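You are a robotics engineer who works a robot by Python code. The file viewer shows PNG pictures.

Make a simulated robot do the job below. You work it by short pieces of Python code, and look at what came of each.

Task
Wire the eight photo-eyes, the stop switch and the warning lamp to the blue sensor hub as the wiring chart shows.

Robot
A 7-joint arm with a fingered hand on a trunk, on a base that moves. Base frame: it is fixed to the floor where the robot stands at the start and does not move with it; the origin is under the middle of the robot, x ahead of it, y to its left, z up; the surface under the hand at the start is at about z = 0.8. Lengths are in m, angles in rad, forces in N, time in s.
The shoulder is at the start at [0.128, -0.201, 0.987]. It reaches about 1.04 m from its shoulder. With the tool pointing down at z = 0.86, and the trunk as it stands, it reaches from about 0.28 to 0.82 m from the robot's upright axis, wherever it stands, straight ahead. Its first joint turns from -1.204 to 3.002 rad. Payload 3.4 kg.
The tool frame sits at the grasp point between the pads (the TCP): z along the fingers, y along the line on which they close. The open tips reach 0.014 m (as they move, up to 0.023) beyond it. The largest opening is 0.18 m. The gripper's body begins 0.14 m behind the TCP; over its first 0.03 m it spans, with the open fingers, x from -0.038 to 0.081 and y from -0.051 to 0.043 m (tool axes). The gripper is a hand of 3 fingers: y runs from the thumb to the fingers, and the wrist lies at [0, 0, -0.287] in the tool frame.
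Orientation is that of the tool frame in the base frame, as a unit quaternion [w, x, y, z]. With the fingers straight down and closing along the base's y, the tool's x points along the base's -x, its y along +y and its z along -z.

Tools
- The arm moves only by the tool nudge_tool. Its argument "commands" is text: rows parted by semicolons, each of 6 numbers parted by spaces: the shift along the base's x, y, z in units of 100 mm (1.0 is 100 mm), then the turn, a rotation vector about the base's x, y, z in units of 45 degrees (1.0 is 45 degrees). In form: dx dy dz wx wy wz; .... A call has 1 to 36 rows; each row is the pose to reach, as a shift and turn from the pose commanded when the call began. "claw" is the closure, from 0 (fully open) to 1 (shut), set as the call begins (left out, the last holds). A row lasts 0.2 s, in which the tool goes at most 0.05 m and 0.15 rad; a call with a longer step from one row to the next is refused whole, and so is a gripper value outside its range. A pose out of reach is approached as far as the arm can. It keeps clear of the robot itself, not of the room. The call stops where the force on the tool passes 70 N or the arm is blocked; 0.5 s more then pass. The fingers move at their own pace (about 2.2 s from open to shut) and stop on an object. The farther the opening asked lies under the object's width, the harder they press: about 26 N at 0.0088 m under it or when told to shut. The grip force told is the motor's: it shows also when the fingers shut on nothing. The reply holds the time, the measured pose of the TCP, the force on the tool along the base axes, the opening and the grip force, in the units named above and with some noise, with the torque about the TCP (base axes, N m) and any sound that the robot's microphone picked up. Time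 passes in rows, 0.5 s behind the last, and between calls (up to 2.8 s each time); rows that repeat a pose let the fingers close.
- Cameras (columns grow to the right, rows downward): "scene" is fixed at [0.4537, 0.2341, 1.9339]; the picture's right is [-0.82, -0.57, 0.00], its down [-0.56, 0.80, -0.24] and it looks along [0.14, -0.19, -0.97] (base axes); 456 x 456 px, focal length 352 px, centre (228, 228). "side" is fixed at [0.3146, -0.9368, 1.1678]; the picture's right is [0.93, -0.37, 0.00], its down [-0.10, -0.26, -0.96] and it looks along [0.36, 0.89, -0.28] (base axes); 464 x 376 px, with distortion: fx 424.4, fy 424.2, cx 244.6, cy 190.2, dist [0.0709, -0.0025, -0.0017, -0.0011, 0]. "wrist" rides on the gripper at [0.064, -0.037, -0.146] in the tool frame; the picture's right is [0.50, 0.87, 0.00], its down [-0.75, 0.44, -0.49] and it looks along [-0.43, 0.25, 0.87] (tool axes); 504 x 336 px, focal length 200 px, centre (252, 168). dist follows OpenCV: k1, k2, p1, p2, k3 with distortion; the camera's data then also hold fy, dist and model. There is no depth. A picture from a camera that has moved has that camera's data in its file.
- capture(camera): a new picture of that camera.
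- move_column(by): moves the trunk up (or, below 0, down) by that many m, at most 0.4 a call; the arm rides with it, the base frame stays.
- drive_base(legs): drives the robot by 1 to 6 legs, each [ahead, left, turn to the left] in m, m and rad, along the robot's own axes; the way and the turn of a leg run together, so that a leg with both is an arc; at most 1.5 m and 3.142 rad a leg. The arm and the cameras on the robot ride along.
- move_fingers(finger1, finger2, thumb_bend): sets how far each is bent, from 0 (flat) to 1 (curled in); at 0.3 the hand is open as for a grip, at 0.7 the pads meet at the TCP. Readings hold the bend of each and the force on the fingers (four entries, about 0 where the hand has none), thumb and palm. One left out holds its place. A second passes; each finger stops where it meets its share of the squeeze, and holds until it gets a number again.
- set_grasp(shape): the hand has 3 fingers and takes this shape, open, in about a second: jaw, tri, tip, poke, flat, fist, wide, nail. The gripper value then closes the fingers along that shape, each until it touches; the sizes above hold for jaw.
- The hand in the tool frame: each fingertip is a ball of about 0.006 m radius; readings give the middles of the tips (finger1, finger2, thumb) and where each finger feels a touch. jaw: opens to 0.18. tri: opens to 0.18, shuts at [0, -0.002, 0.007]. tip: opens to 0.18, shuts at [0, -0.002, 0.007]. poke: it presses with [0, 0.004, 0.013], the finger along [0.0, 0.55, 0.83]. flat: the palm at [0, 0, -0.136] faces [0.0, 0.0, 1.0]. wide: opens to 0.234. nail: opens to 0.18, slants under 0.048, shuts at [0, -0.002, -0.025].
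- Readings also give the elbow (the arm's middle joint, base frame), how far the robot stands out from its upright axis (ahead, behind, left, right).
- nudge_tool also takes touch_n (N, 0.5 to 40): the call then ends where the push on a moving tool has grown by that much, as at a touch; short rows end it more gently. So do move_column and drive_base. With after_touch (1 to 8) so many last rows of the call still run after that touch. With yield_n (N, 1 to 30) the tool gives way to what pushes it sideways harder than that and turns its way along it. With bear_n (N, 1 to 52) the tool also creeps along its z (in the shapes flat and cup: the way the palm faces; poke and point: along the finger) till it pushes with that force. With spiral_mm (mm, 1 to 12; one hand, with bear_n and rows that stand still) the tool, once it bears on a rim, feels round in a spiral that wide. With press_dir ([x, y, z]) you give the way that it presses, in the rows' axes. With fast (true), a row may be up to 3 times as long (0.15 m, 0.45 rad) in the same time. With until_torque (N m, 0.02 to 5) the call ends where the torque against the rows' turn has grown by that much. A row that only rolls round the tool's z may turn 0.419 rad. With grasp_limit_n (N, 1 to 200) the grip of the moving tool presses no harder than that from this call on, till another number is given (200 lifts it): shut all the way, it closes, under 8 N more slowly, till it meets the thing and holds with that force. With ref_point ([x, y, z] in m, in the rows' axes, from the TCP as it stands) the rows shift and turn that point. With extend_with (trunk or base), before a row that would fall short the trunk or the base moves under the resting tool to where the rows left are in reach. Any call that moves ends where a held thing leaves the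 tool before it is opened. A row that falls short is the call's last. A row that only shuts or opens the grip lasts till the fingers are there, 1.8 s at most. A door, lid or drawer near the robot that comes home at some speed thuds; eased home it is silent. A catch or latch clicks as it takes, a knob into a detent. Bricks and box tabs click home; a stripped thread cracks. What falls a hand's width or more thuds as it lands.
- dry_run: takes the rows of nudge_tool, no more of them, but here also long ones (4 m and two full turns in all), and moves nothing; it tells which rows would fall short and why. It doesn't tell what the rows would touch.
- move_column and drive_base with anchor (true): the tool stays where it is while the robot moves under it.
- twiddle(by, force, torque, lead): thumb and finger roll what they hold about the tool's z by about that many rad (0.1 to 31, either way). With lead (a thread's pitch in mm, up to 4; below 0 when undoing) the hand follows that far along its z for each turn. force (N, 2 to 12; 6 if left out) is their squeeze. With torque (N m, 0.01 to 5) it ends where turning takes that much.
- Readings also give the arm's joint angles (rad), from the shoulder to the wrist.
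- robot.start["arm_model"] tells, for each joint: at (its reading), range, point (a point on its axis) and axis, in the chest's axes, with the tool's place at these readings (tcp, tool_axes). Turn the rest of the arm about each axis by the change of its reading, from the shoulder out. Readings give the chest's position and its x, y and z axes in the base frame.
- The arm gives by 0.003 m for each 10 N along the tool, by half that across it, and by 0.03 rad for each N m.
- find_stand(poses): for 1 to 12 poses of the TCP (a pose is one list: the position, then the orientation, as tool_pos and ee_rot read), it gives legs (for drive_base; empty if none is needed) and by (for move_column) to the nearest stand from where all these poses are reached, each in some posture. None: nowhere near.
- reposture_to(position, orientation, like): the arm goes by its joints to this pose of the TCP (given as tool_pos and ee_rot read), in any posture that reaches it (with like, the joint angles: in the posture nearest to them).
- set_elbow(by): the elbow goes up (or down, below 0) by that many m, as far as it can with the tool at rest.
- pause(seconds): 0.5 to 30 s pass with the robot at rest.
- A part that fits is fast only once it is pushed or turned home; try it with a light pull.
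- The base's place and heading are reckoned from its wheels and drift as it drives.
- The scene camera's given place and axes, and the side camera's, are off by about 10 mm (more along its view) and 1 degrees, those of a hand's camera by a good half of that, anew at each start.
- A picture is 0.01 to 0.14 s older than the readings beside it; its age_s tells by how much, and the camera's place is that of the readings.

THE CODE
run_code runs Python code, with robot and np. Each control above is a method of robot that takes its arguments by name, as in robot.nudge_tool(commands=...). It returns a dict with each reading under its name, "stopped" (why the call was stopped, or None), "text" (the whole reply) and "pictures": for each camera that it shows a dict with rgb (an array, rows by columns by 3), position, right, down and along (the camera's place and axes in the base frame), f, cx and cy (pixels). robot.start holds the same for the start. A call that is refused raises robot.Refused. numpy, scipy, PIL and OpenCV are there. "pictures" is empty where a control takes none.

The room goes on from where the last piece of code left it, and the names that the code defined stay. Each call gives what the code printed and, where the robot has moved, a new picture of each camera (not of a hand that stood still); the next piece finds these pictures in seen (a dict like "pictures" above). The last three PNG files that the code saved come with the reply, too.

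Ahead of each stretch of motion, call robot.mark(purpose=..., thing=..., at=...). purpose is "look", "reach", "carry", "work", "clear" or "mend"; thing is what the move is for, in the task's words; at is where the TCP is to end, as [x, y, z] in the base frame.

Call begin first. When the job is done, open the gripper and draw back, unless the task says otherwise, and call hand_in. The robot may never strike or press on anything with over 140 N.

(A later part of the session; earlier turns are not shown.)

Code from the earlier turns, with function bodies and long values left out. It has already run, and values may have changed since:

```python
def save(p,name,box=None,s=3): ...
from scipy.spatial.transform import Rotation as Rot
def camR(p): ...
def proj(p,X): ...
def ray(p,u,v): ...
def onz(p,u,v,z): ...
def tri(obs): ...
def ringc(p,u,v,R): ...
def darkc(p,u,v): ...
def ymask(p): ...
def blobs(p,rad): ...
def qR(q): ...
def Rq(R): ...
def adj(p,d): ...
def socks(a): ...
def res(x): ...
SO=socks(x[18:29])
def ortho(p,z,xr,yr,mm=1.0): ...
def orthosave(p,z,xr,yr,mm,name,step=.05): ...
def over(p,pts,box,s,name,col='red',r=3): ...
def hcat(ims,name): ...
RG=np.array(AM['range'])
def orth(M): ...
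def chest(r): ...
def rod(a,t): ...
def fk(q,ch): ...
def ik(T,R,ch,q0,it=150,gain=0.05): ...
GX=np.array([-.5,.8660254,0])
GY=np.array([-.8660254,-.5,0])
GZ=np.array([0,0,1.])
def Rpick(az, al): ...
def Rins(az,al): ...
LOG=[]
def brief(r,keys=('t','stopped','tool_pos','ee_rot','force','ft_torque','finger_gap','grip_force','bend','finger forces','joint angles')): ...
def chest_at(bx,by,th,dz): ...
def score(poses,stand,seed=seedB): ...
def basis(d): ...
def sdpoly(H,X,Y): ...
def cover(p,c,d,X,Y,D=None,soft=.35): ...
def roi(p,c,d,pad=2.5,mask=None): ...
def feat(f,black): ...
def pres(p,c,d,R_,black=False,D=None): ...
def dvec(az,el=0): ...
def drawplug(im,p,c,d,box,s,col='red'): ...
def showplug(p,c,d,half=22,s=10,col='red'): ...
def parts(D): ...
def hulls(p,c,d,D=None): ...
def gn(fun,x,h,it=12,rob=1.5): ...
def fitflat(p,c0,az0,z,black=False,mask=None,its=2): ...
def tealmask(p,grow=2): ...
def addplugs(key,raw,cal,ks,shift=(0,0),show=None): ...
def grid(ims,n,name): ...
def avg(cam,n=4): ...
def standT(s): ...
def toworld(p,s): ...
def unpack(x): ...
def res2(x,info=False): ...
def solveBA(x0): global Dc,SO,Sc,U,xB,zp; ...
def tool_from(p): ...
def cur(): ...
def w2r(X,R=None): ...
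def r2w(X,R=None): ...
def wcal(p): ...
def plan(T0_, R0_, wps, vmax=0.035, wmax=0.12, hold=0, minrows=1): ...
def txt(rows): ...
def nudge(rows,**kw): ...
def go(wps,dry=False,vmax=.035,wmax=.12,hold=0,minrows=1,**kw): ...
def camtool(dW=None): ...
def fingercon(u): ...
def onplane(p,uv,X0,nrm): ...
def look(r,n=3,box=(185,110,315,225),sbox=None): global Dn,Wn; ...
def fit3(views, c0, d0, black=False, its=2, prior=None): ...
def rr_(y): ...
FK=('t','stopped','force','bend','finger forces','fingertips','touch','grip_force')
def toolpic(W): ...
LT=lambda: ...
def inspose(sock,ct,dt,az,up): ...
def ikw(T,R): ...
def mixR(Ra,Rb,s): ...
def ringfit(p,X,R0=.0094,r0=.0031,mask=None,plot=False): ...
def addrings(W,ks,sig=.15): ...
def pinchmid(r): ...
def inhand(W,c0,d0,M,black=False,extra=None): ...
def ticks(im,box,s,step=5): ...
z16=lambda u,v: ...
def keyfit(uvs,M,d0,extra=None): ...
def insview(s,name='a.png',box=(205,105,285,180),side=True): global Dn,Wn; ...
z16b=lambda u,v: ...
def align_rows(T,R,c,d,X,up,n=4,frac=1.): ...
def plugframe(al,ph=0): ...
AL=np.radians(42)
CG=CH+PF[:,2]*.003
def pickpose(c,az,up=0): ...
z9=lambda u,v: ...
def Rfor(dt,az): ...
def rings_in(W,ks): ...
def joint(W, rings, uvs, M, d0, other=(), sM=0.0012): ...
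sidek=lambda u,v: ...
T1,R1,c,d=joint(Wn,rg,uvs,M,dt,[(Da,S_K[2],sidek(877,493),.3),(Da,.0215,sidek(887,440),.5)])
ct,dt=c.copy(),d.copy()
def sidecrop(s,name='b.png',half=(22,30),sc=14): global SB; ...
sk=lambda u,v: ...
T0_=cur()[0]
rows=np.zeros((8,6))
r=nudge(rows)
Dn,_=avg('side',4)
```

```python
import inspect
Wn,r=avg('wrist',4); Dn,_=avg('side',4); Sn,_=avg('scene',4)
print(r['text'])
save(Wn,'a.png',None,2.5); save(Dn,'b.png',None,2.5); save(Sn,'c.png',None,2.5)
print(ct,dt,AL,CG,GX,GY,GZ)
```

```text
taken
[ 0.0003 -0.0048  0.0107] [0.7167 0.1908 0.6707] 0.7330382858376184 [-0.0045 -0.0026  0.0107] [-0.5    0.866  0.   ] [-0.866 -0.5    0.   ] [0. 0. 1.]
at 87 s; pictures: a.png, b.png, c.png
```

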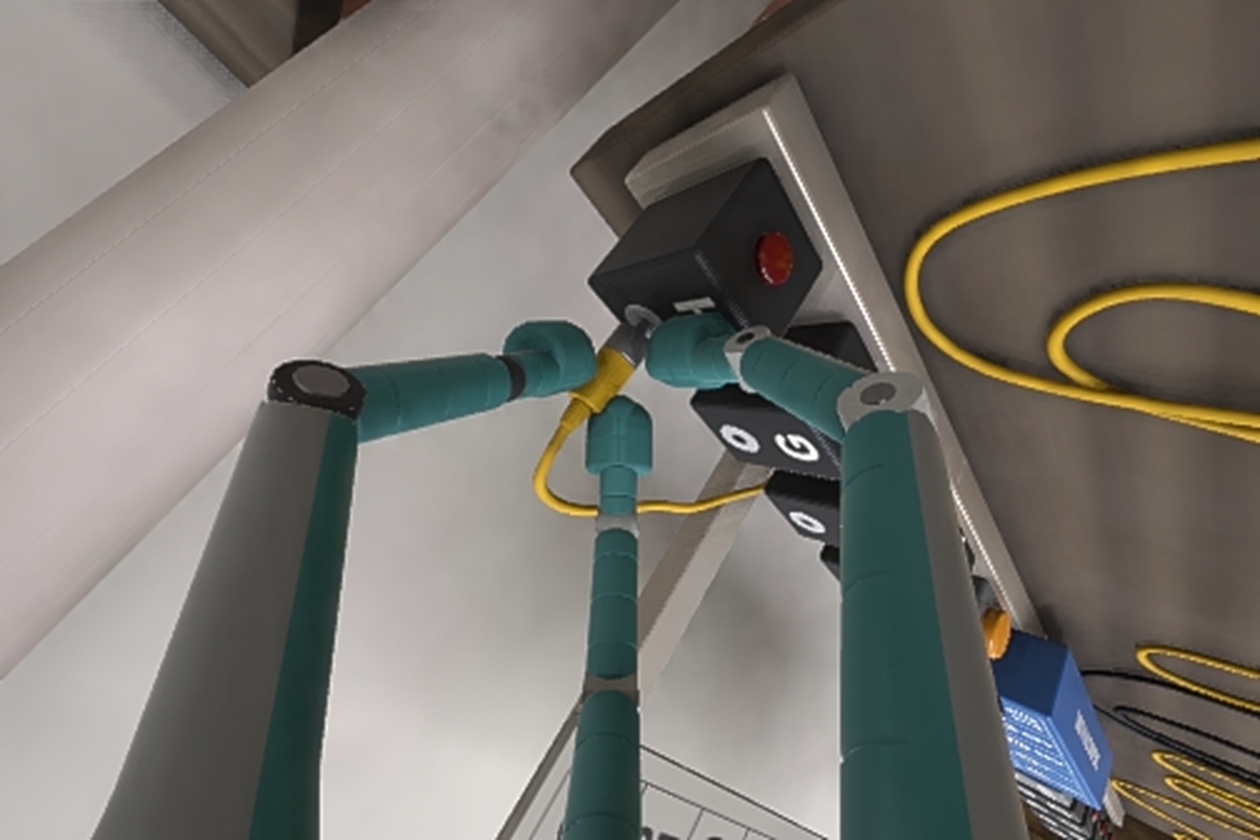

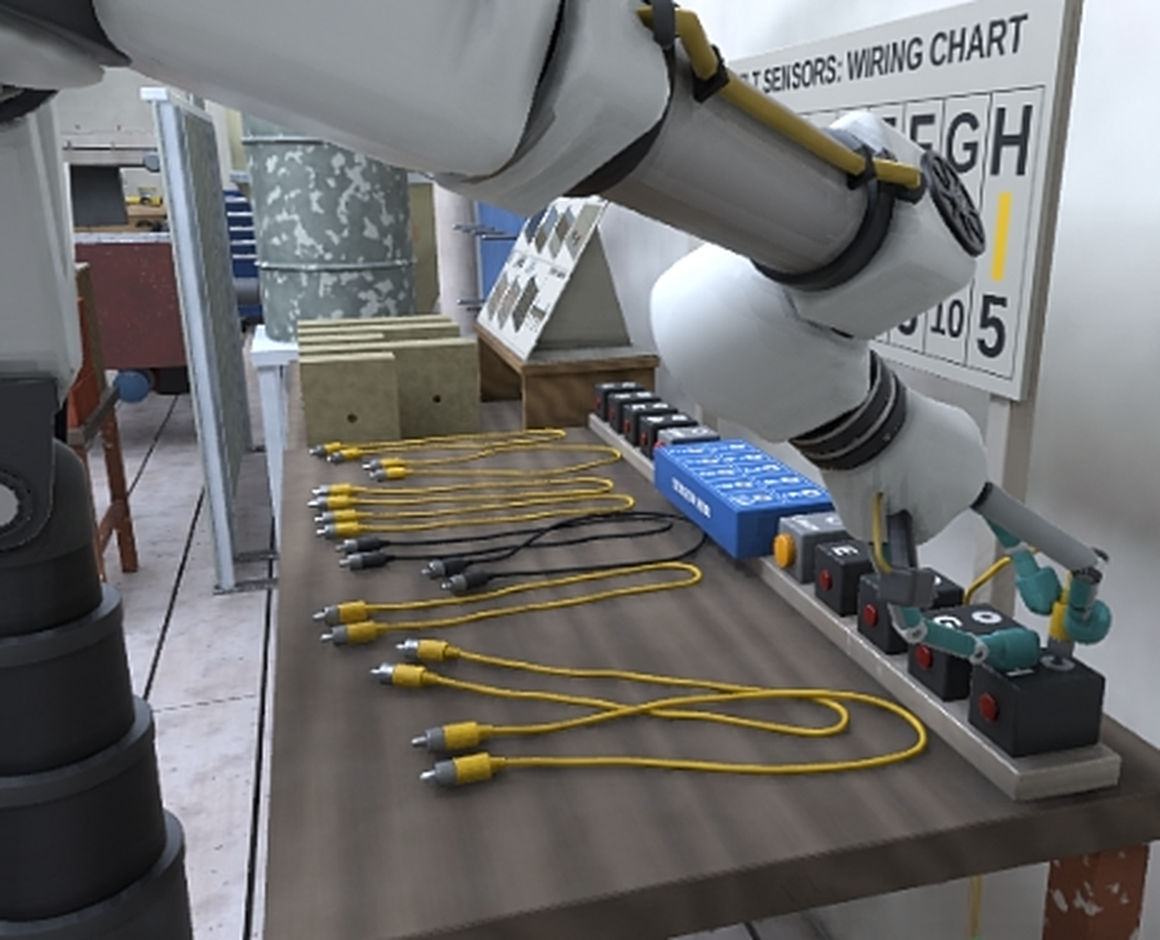

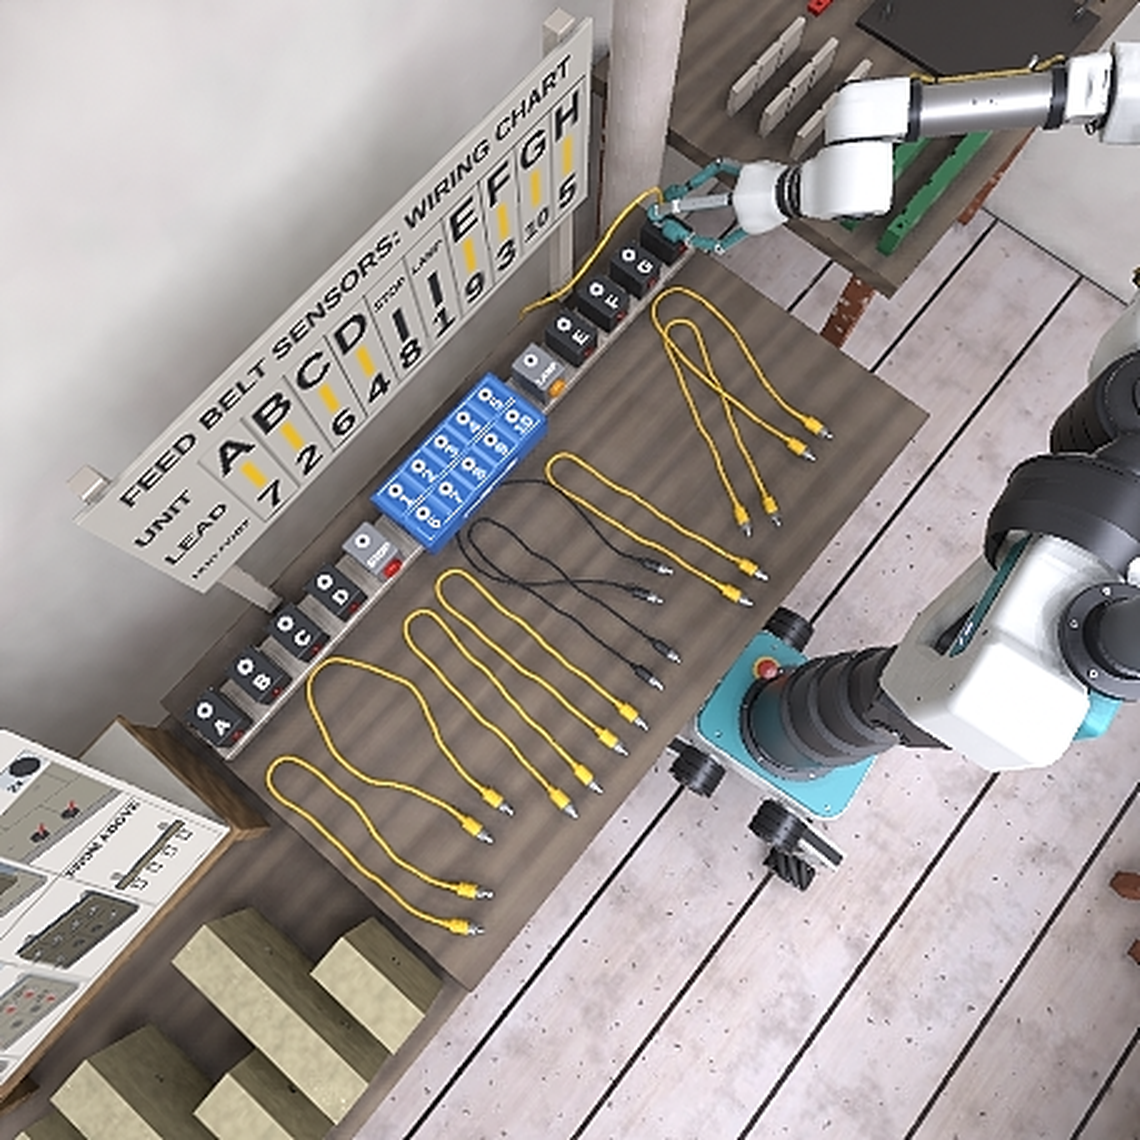

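```python
print(r.keys())
for q in LOG[-3:]: print(q['text']); print()
T,R=insview('H')
sidecrop('H','c.png').save('c.png') if False else None
sidecrop('H','c.png',half=(30,36),sc=14)
```

```text
dict_keys(['stopped', 'text', 'taken', 'pictures'])
t: 73.9
tool_pos: [0.7689, -0.4705, 0.9057]
ee_rot: [0.404, -0.162, 0.9, -0.032]
force: [0.3, 0.4, -0.1]
ft_torque: [-0.01, 0.05, 0.03]
finger_gap: 0.0136
grip_force: 4.2
shape: fingers
bend: [0.65, 0.7, 0.66]
finger forces: [0.0, 4.0, 0.0, 0.0, 3.6, 0.1]
fingertips: [[0.015, 0.0093, 0.0068], [-0.005, 0.0057, 0.0036], [-0.0001, -0.0138, 0.0077]]
touch: [-, [-0.0059, 0.0017, 0.0054], [-0.0018, -0.0108, 0.0082]]
joint angles: [1.532, 1.494, -1.794, 1.962, -2.243, 0.572, 2.054]
elbow: [0.2757, -0.6645, 1.2332]
joints allow a turn about the tool's z of: [0.873, -5.061]
trunk travel left (down, up): [-0.352, 0.191]
robot x, y, heading: [0.1807, -0.0799, -0.003]
stands out: [0.607, 0.288, 0.268, 0.659]
chest position: [0.1958, -0.0877, 1.2461]
chest axes: [[0.9993, 0.0015, -0.0366], [-0.0013, 1.0, 0.006], [0.0366, -0.0059, 0.9993]]

t: 75.6
tool_pos: [0.7707, -0.4733, 0.9012]
ee_rot: [0.404, -0.162, 0.9, -0.032]
force: [0.2, -1.0, 0.6]
ft_torque: [0.03, -0.02, 0.01]
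finger_gap: 0.0136
grip_force: 3.9
shape: fingers
bend: [0.65, 0.7, 0.66]
finger forces: [0.1, 3.8, 0.1, 0.1, 3.8, 0.1]
fingertips: [[0.015, 0.0093, 0.0068], [-0.005, 0.0057, 0.0036], [-0.0001, -0.0138, 0.0077]]
touch: [-, [-0.0062, 0.002, 0.006], [-0.0024, -0.011, 0.0075]]
joint angles: [1.52, 1.487, -1.792, 1.951, -2.251, 0.564, 2.059]
elbow: [0.2731, -0.663, 1.2356]
joints allow a turn about the tool's z of: [0.873, -5.061]
trunk travel left (down, up): [-0.353, 0.189]
robot x, y, heading: [0.1806, -0.0799, -0.003]
stands out: [0.608, 0.288, 0.268, 0.659]
chest position: [0.1955, -0.0876, 1.246]
chest axes: [[0.9993, 0.0015, -0.0365], [-0.0012, 1.0, 0.0059], [0.0365, -0.0059, 0.9993]]
stopped in row 6: the force on the tool changed by as much as was asked; the commanded pose now lies on the row's line, as far along as the tool got

t: 81.7
tool_pos: [0.7707, -0.4731, 0.8999]
ee_rot: [0.406, -0.161, 0.899, -0.032]
force: [0.8, -0.1, 4.3]
mean force: [0.22, 0.32, 4.21]
ft_torque: [-0.04, -0.04, 0.02]
finger_gap: 0.0135
grip_force: 4.0
shape: fingers
bend: [0.65, 0.69, 0.66]
finger forces: [0.1, 4.3, 0.0, 0.0, 3.8, 0.1]
fingertips: [[0.015, 0.0093, 0.0068], [-0.0067, 0.0042, 0.0048], [-0.0001, -0.0138, 0.0077]]
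touch: [-, [-0.0067, 0.0009, 0.0063], [-0.0024, -0.0112, 0.0073]]
joint angles: [1.513, 1.485, -1.792, 1.951, -2.269, 0.557, 2.075]
elbow: [0.2725, -0.6639, 1.2324]
joints allow a turn about the tool's z of: [0.873, -5.236]
trunk travel left (down, up): [-0.353, 0.189]
robot x, y, heading: [0.1807, -0.0799, -0.003]
stands out: [0.608, 0.288, 0.268, 0.658]
chest position: [0.194, -0.0892, 1.2469]
chest axes: [[0.9994, 0.0014, -0.036], [-0.0012, 1.0, 0.0055], [0.036, -0.0055, 0.9993]]
at 91 s; pictures: a.png, b.png, c.png
```

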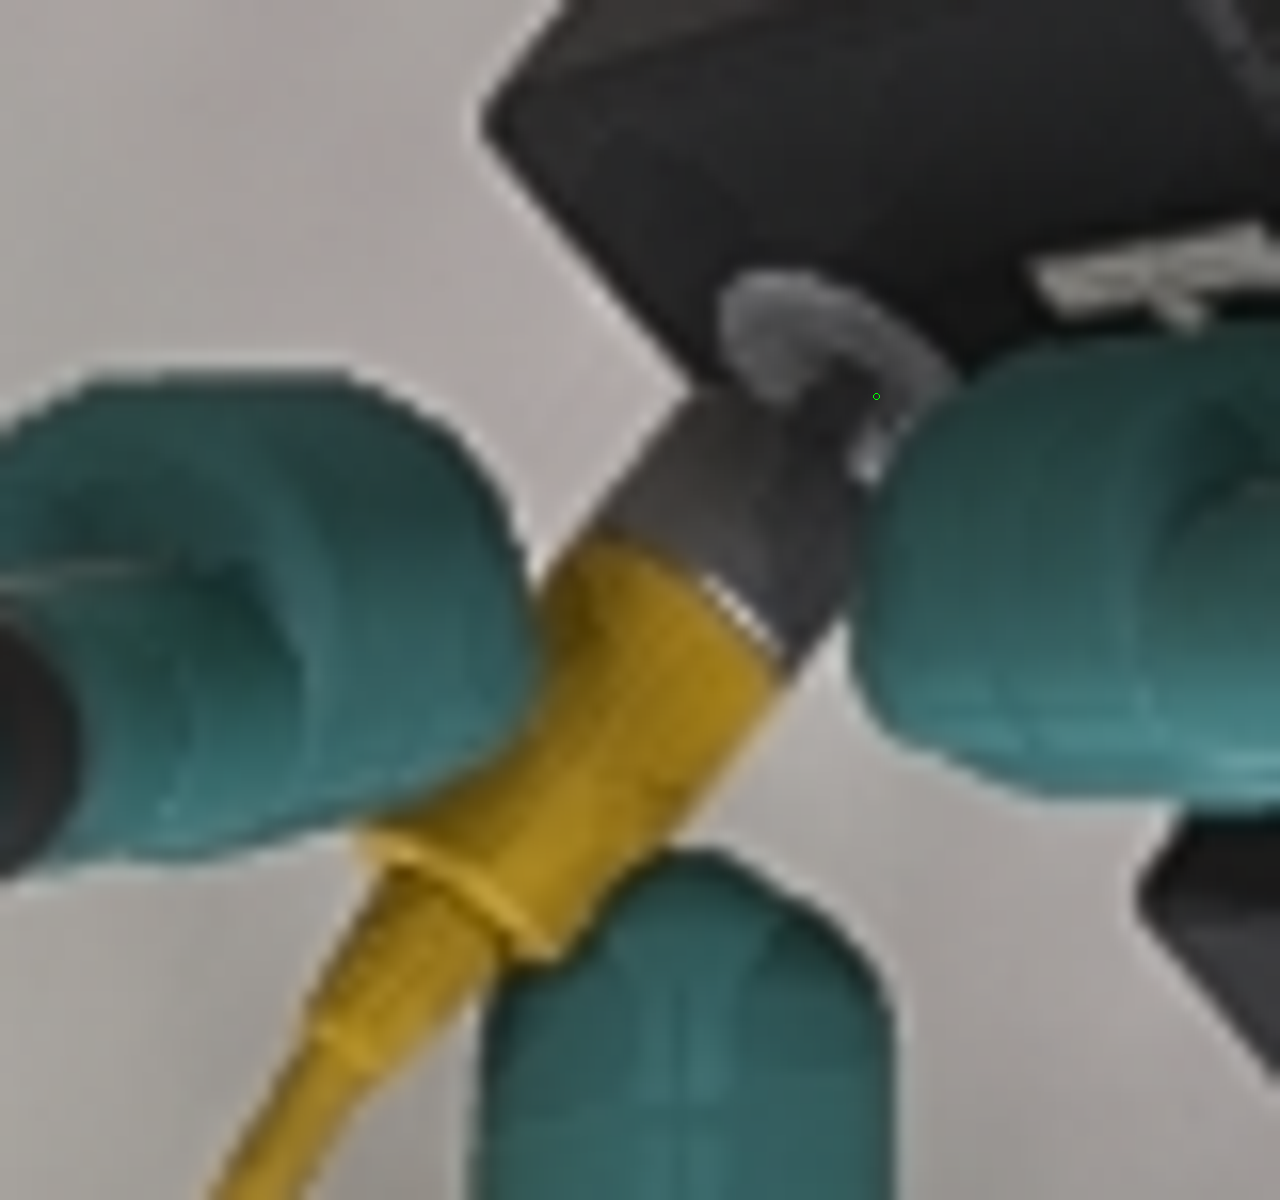

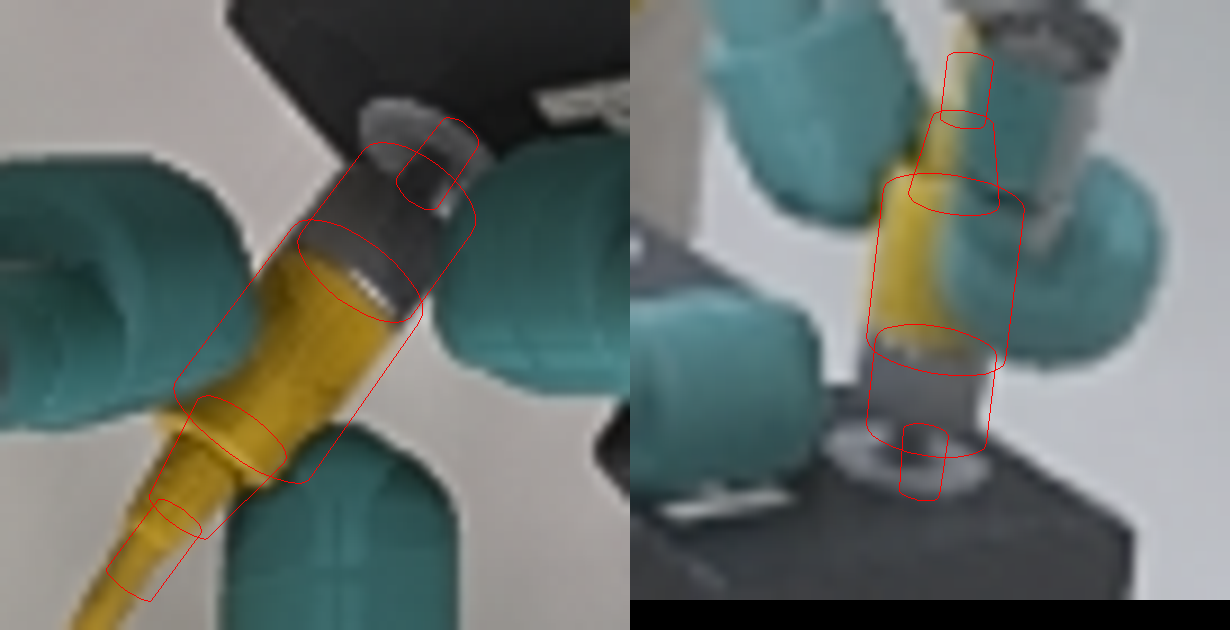

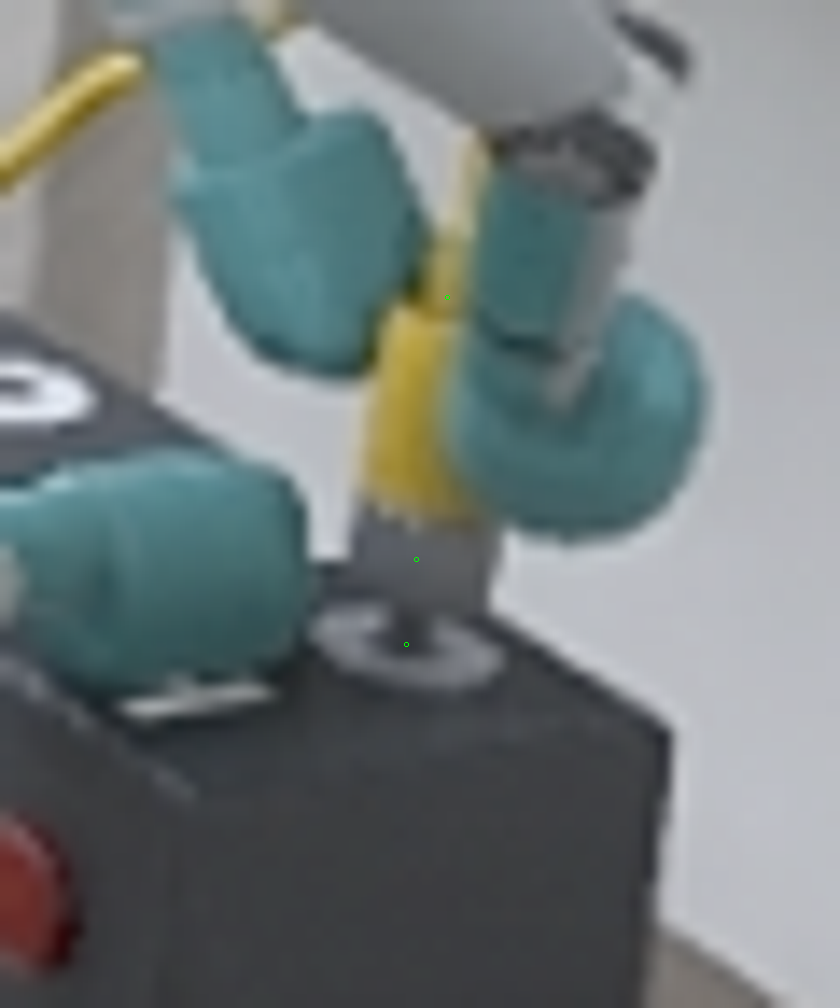

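```python
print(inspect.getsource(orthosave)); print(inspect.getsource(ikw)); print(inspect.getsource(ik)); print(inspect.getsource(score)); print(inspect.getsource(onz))
Sa=adj(Sn,U['S'])
orthosave(Sa,0.803,(0.25,1.0),(-0.65,0.1),0.7,'a.png')
print(onz(Sa,(209,126),0.803))
for j in robot.start['arm_model']['joints'] if 'joints' in robot.start['arm_model'] else []: print(j['range'])
```

```text
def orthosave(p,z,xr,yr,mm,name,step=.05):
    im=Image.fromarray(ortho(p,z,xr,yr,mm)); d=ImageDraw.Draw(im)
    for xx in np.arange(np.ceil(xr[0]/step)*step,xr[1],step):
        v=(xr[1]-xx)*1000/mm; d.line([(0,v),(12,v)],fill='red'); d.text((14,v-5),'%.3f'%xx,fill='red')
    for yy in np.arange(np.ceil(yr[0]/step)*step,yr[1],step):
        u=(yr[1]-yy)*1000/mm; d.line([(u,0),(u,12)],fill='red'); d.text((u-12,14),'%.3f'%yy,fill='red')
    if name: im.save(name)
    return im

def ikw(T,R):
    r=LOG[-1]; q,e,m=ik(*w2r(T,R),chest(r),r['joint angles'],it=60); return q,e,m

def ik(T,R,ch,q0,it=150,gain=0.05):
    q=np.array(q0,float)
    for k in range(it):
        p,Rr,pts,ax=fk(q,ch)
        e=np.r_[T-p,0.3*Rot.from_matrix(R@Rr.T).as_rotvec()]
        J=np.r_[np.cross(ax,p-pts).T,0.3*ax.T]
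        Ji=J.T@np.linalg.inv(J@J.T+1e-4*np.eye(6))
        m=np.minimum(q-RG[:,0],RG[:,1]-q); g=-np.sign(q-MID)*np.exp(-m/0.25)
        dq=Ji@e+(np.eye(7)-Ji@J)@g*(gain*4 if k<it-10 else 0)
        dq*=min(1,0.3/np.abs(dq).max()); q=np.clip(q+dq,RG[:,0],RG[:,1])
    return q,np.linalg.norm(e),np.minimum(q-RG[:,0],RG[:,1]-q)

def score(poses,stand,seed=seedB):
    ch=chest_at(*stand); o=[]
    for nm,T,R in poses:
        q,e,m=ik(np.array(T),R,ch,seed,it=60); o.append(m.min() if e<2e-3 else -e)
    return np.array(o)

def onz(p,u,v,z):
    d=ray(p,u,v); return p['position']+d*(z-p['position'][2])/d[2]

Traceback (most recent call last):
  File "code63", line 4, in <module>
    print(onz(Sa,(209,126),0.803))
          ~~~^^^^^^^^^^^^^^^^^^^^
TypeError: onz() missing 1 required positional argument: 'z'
at 91 s; pictures: a.png
```

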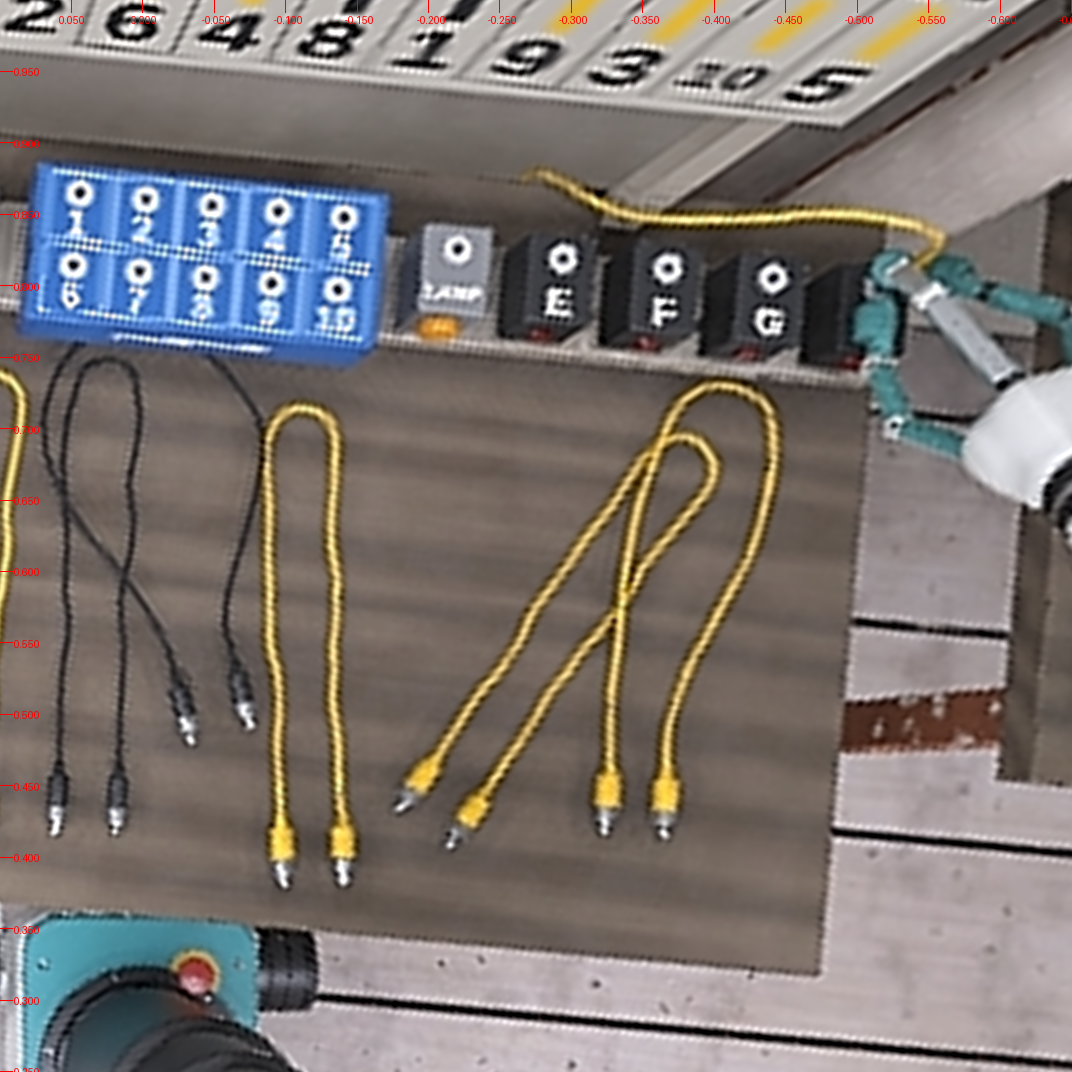

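```python
T,R=r2w(*cur()); print(T,R.round(3)); print(RG.T)
def Ry(a): return Rot.from_rotvec([0,np.radians(a),0]).as_matrix()
def Rz_(a): return Rot.from_rotvec([0,0,np.radians(a)]).as_matrix()
def follow(wps,n=8,q=None,show=True):
    r=LOG[-1]; q=np.array(r['joint angles'] if q is None else q); T,R=r2w(*cur()); P=[(T,R)]+list(wps); 
    for (Ta,Ra),(Tb,Rb) in zip(P[:-1],P[1:]):
        worst=9
        for s in np.linspace(0,1,n+1)[1:]:
            q,e,m=ik(*w2r(Ta+(Tb-Ta)*s,mixR(Ra,Rb,s)),chest(r),q,it=25); worst=min(worst,m.min() if e<2e-3 else -e)
        if show: print(np.round(Tb,3),q.round(2),'e %.3f worst %.2f'%(e,worst),'elbow',fk(q,chest(r))[2][3].round(2))
    return q
for pit,yaw in [(0,0),(-20,0),(-40,0),(0,30),(-20,30),(-40,30)]:
    print(pit,yaw)
    R2=Rz_(yaw)@Ry(pit)@R
    follow([(T+[0,0,.05],R),(np.array([.72,-.36,1.15]),mixR(R,R2,.4)),(np.array([.66,-.30,1.45]),mixR(R,R2,.9)),(np.array([.62,-.28,1.62]),R2),(np.array([.53,-.25,1.6]),R2)])
```

```text
[ 0.7727 -0.4686  0.8985] [[-0.617 -0.266  0.74 ]
 [-0.316  0.946  0.076]
 [-0.72  -0.187 -0.668]]
[[-1.1519 -0.4014 -2.5656  0.0349 -2.8623 -2.0071 -3.002 ]
 [ 2.9671  2.5656  2.5656  2.5133  2.8623  2.0071  3.002 ]]
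0 0
[ 0.773 -0.469  0.948] [ 1.27  1.52 -1.44  1.96 -2.11  0.64  1.92] e 0.000 worst 0.55 elbow [ 0.26 -0.67  1.23]
[ 0.72 -0.36  1.15] [ 1.53  1.41 -1.09  2.23 -1.89  1.27  2.07] e 0.000 worst 0.28 elbow [ 0.3  -0.66  1.25]
[ 0.66 -0.3   1.45] [ 2.48  1.01 -1.4   1.79 -1.45  1.72  2.05] e 0.000 worst 0.29 elbow [ 0.36 -0.59  1.43]
[ 0.62 -0.28  1.62] [ 2.77  0.71 -1.5   1.26 -1.35  1.88  1.85] e 0.000 worst 0.13 elbow [ 0.33 -0.51  1.53]
[ 0.53 -0.25  1.6 ] [ 2.84  0.74 -1.43  1.45 -1.25  1.96  2.06] e 0.000 worst 0.05 elbow [ 0.3  -0.52  1.54]
-20 0
[ 0.773 -0.469  0.948] [ 1.27  1.52 -1.44  1.96 -2.11  0.64  1.92] e 0.000 worst 0.55 elbow [ 0.26 -0.67  1.23]
[ 0.72 -0.36  1.15] [ 1.47  1.49 -1.08  2.34 -2.03  1.14  2.15] e 0.000 worst 0.18 elbow [ 0.27 -0.67  1.25]
[ 0.66 -0.3   1.45] [ 2.27  1.13 -1.11  2.08 -1.69  1.62  2.15] e 0.000 worst 0.17 elbow [ 0.35 -0.62  1.38]
[ 0.62 -0.28  1.62] [ 2.63  0.87 -1.22  1.64 -1.6   1.75  2.  ] e 0.000 worst 0.26 elbow [ 0.34 -0.56  1.48]
[ 0.53 -0.25  1.6 ] [ 2.74  0.86 -1.19  1.78 -1.48  1.86  2.18] e 0.000 worst 0.15 elbow [ 0.31 -0.56  1.5 ]
-40 0
[ 0.773 -0.469  0.948] [ 1.27  1.52 -1.44  1.96 -2.11  0.64  1.92] e 0.000 worst 0.55 elbow [ 0.26 -0.67  1.23]
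[ 0.72 -0.36  1.15] [ 1.42  1.55 -1.1   2.43 -2.23  1.02  2.28] e 0.000 worst 0.08 elbow [ 0.25 -0.67  1.25]
[ 0.66 -0.3   1.45] [ 1.97  1.23 -0.82  2.35 -1.97  1.5   2.24] e 0.000 worst 0.04 elbow [ 0.34 -0.64  1.32]
[ 0.62 -0.28  1.62] [ 2.44  1.01 -1.01  1.99 -1.87  1.61  2.12] e 0.000 worst 0.20 elbow [ 0.35 -0.6   1.43]
[ 0.53 -0.25  1.6 ] [ 2.62  0.97 -1.01  2.1  -1.72  1.76  2.29] e 0.000 worst 0.25 elbow [ 0.32 -0.59  1.46]
0 30
[ 0.773 -0.469  0.948] [ 1.27  1.52 -1.44  1.96 -2.11  0.64  1.92] e 0.000 worst 0.55 elbow [ 0.26 -0.67  1.23]
[ 0.72 -0.36  1.15] [ 1.47  1.5  -1.09  2.15 -1.69  1.08  1.72] e 0.000 worst 0.36 elbow [ 0.27 -0.67  1.25]
[ 0.66 -0.3   1.45] [ 2.22  1.11 -1.16  1.68 -1.25  1.63  1.52] e 0.000 worst 0.38 elbow [ 0.36 -0.62  1.37]
[ 0.62 -0.28  1.62] [ 2.64  0.81 -1.42  1.15 -1.1   1.8   1.37] e 0.000 worst 0.21 elbow [ 0.35 -0.54  1.5 ]
[ 0.53 -0.25  1.6 ] [ 2.68  0.88 -1.31  1.4  -1.04  1.84  1.61] e 0.000 worst 0.17 elbow [ 0.33 -0.56  1.49]
-20 30
[ 0.773 -0.469  0.948] [ 1.27  1.52 -1.44  1.96 -2.11  0.64  1.92] e 0.000 worst 0.55 elbow [ 0.26 -0.67  1.23]
[ 0.72 -0.36  1.15] [ 1.41  1.6  -1.11  2.23 -1.77  0.86  1.76] e 0.000 worst 0.28 elbow [ 0.23 -0.67  1.26]
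[ 0.66 -0.3   1.45] [ 1.83  1.29 -0.78  1.93 -1.35  1.34  1.54] e 0.000 worst 0.29 elbow [ 0.33 -0.65  1.3 ]
[ 0.62 -0.28  1.62] [ 2.36  1.01 -1.02  1.52 -1.27  1.55  1.51] e 0.000 worst 0.46 elbow [ 0.36 -0.6   1.41]
[ 0.53 -0.25  1.6 ] [ 2.45  1.06 -0.98  1.72 -1.21  1.6   1.72] e 0.000 worst 0.40 elbow [ 0.34 -0.61  1.42]
-40 30
[ 0.773 -0.469  0.948] [ 1.27  1.52 -1.44  1.96 -2.11  0.64  1.92] e 0.000 worst 0.55 elbow [ 0.26 -0.67  1.23]
[ 0.72 -0.36  1.15] [ 1.37  1.68 -1.17  2.29 -1.92  0.64  1.87] e 0.000 worst 0.22 elbow [ 0.2  -0.67  1.26]
[ 0.66 -0.3   1.45] [ 1.62  1.58 -0.79  2.15 -1.34  0.77  1.5 ] e 0.000 worst 0.21 elbow [ 0.23 -0.67  1.27]
[ 0.62 -0.28  1.62] [ 1.98  1.18 -0.66  1.83 -1.42  1.22  1.58] e 0.000 worst 0.39 elbow [ 0.36 -0.63  1.33]
[ 0.53 -0.25  1.6 ] [ 2.11  1.23 -0.64  2.02 -1.36  1.29  1.8 ] e 0.000 worst 0.50 elbow [ 0.33 -0.64  1.34]
at 92 s; pictures: none, as the robot has not moved
```

```python
T,R=r2w(*cur()); RH=R.copy(); TH=T.copy()
R2=Rz_(15)@Ry(-15)@R
wps=[(T+[0,0,.015],R),(T+[-.003,.003,.045],R),(np.array([.73,-.37,1.13]),mixR(R,R2,.5)),(np.array([.71,-.27,1.33]),mixR(R,R2,.9)),(np.array([.71,-.25,1.40]),R2)]
follow(wps)
d=go(wps,dry=True,vmax=.04)
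if 'short' not in d['text'] or 'no row' in d['text'].lower():
    robot.mark(purpose='mend',thing='yellow lead whose far end hangs behind the bench',at=[.71,-.25,1.40])
    r=go(wps,vmax=.04); brief(r,FK)
```

```text
[ 0.773 -0.469  0.913] [ 1.2   1.49 -1.44  1.94 -2.2   0.59  1.99] e 0.000 worst 0.57 elbow [ 0.27 -0.67  1.22]
[ 0.77  -0.466  0.943] [ 1.11  1.51 -1.28  1.98 -2.13  0.64  1.94] e 0.000 worst 0.54 elbow [ 0.26 -0.67  1.23]
[ 0.73 -0.37  1.13] [ 1.28  1.57 -1.01  2.24 -1.91  0.9   1.9 ] e 0.000 worst 0.27 elbow [ 0.24 -0.67  1.25]
[ 0.71 -0.27  1.33] [ 1.71  1.22 -0.87  2.16 -1.73  1.35  1.95] e 0.000 worst 0.26 elbow [ 0.36 -0.64  1.28]
[ 0.71 -0.25  1.4 ] [ 2.02  1.13 -1.07  2.03 -1.64  1.37  1.93] e 0.000 worst 0.37 elbow [ 0.38 -0.62  1.34]
16 every row is in reach
fingertips at the last pose, as now bent (base frame): [[0.705, -0.25, 1.379], [0.712, -0.245, 1.4], [0.72, -0.265, 1.398]]
rows 16 miss mm [  56.5 -214.1 -440.5] deg [ -1.94  15.06 -14.94]
t=93.4; stopped=stopped in row 5: the held thing left the tool; the commanded pose is now the measured one; force=[-0.4, 1.0, 0.7]; bend=[0.65, 0.71, 0.67]; finger forces=[0.0, 0.0, 0.0, 0.0, 0.0, 0.0]; fingertips=[[0.015, 0.0093, 0.0068], [-0.0044, -0.0003, 0.0033], [0.0003, -0.0096, 0.006]]; touch=None; grip_force=0.0
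at 94 s; pictures: scene, wrist, side
```

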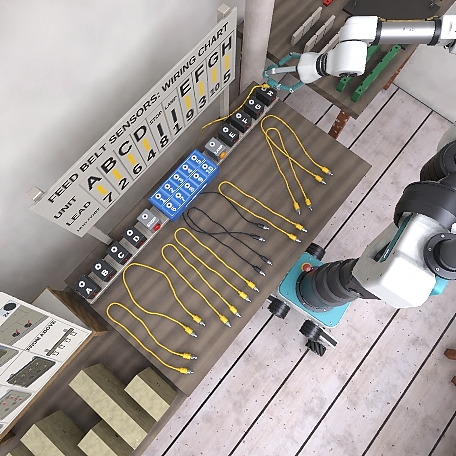

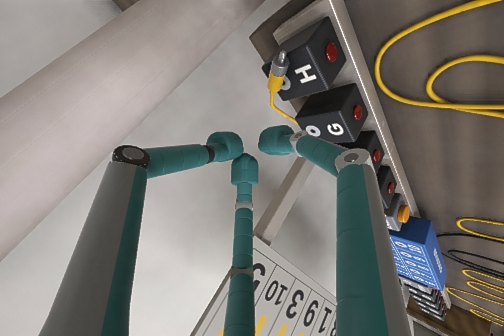

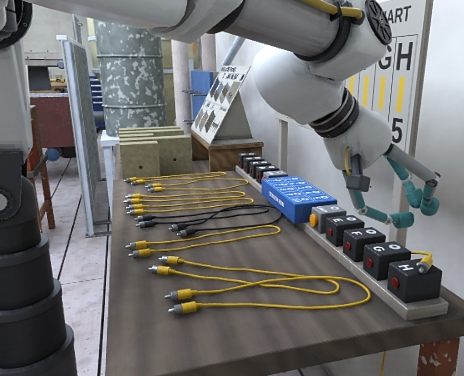

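```python
print(r['text'])
save(seen['wrist'],'a.png',(220,0,400,180),6); save(seen['side'],'b.png',(360,200,464,376),7); save(seen['scene'],'c.png',(180,50,310,170),9)
W0=r['pictures']['wrist'] if 'wrist' in r['pictures'] else None
print(list(r['pictures'].keys()))
```

```text
t: 93.4
tool_pos: [0.7658, -0.4657, 0.9607]
ee_rot: [0.405, -0.161, 0.899, -0.031]
force: [-0.4, 1.0, 0.7]
ft_torque: [0.0, 0.01, -0.03]
finger_gap: 0.0098
grip_force: 0.0
shape: fingers
bend: [0.65, 0.71, 0.67]
finger forces: [0.0, 0.0, 0.0, 0.0, 0.0, 0.0]
fingertips: [[0.015, 0.0093, 0.0068], [-0.0044, -0.0003, 0.0033], [0.0003, -0.0096, 0.006]]
joint angles: [1.548, 1.541, -1.679, 2.018, -2.112, 0.679, 1.95]
elbow: [0.2571, -0.6654, 1.2411]
joints allow a turn about the tool's z of: [1.047, -4.887]
trunk travel left (down, up): [-0.353, 0.189]
robot x, y, heading: [0.1806, -0.08, -0.003]
stands out: [0.601, 0.287, 0.268, 0.662]
chest position: [0.1959, -0.0887, 1.246]
chest axes: [[0.9993, 0.0014, -0.037], [-0.0012, 1.0, 0.0061], [0.0371, -0.0061, 0.9993]]
stopped in row 5: the held thing left the tool; the commanded pose is now the measured one
[]
at 94 s; pictures: a.png, b.png, c.png
```

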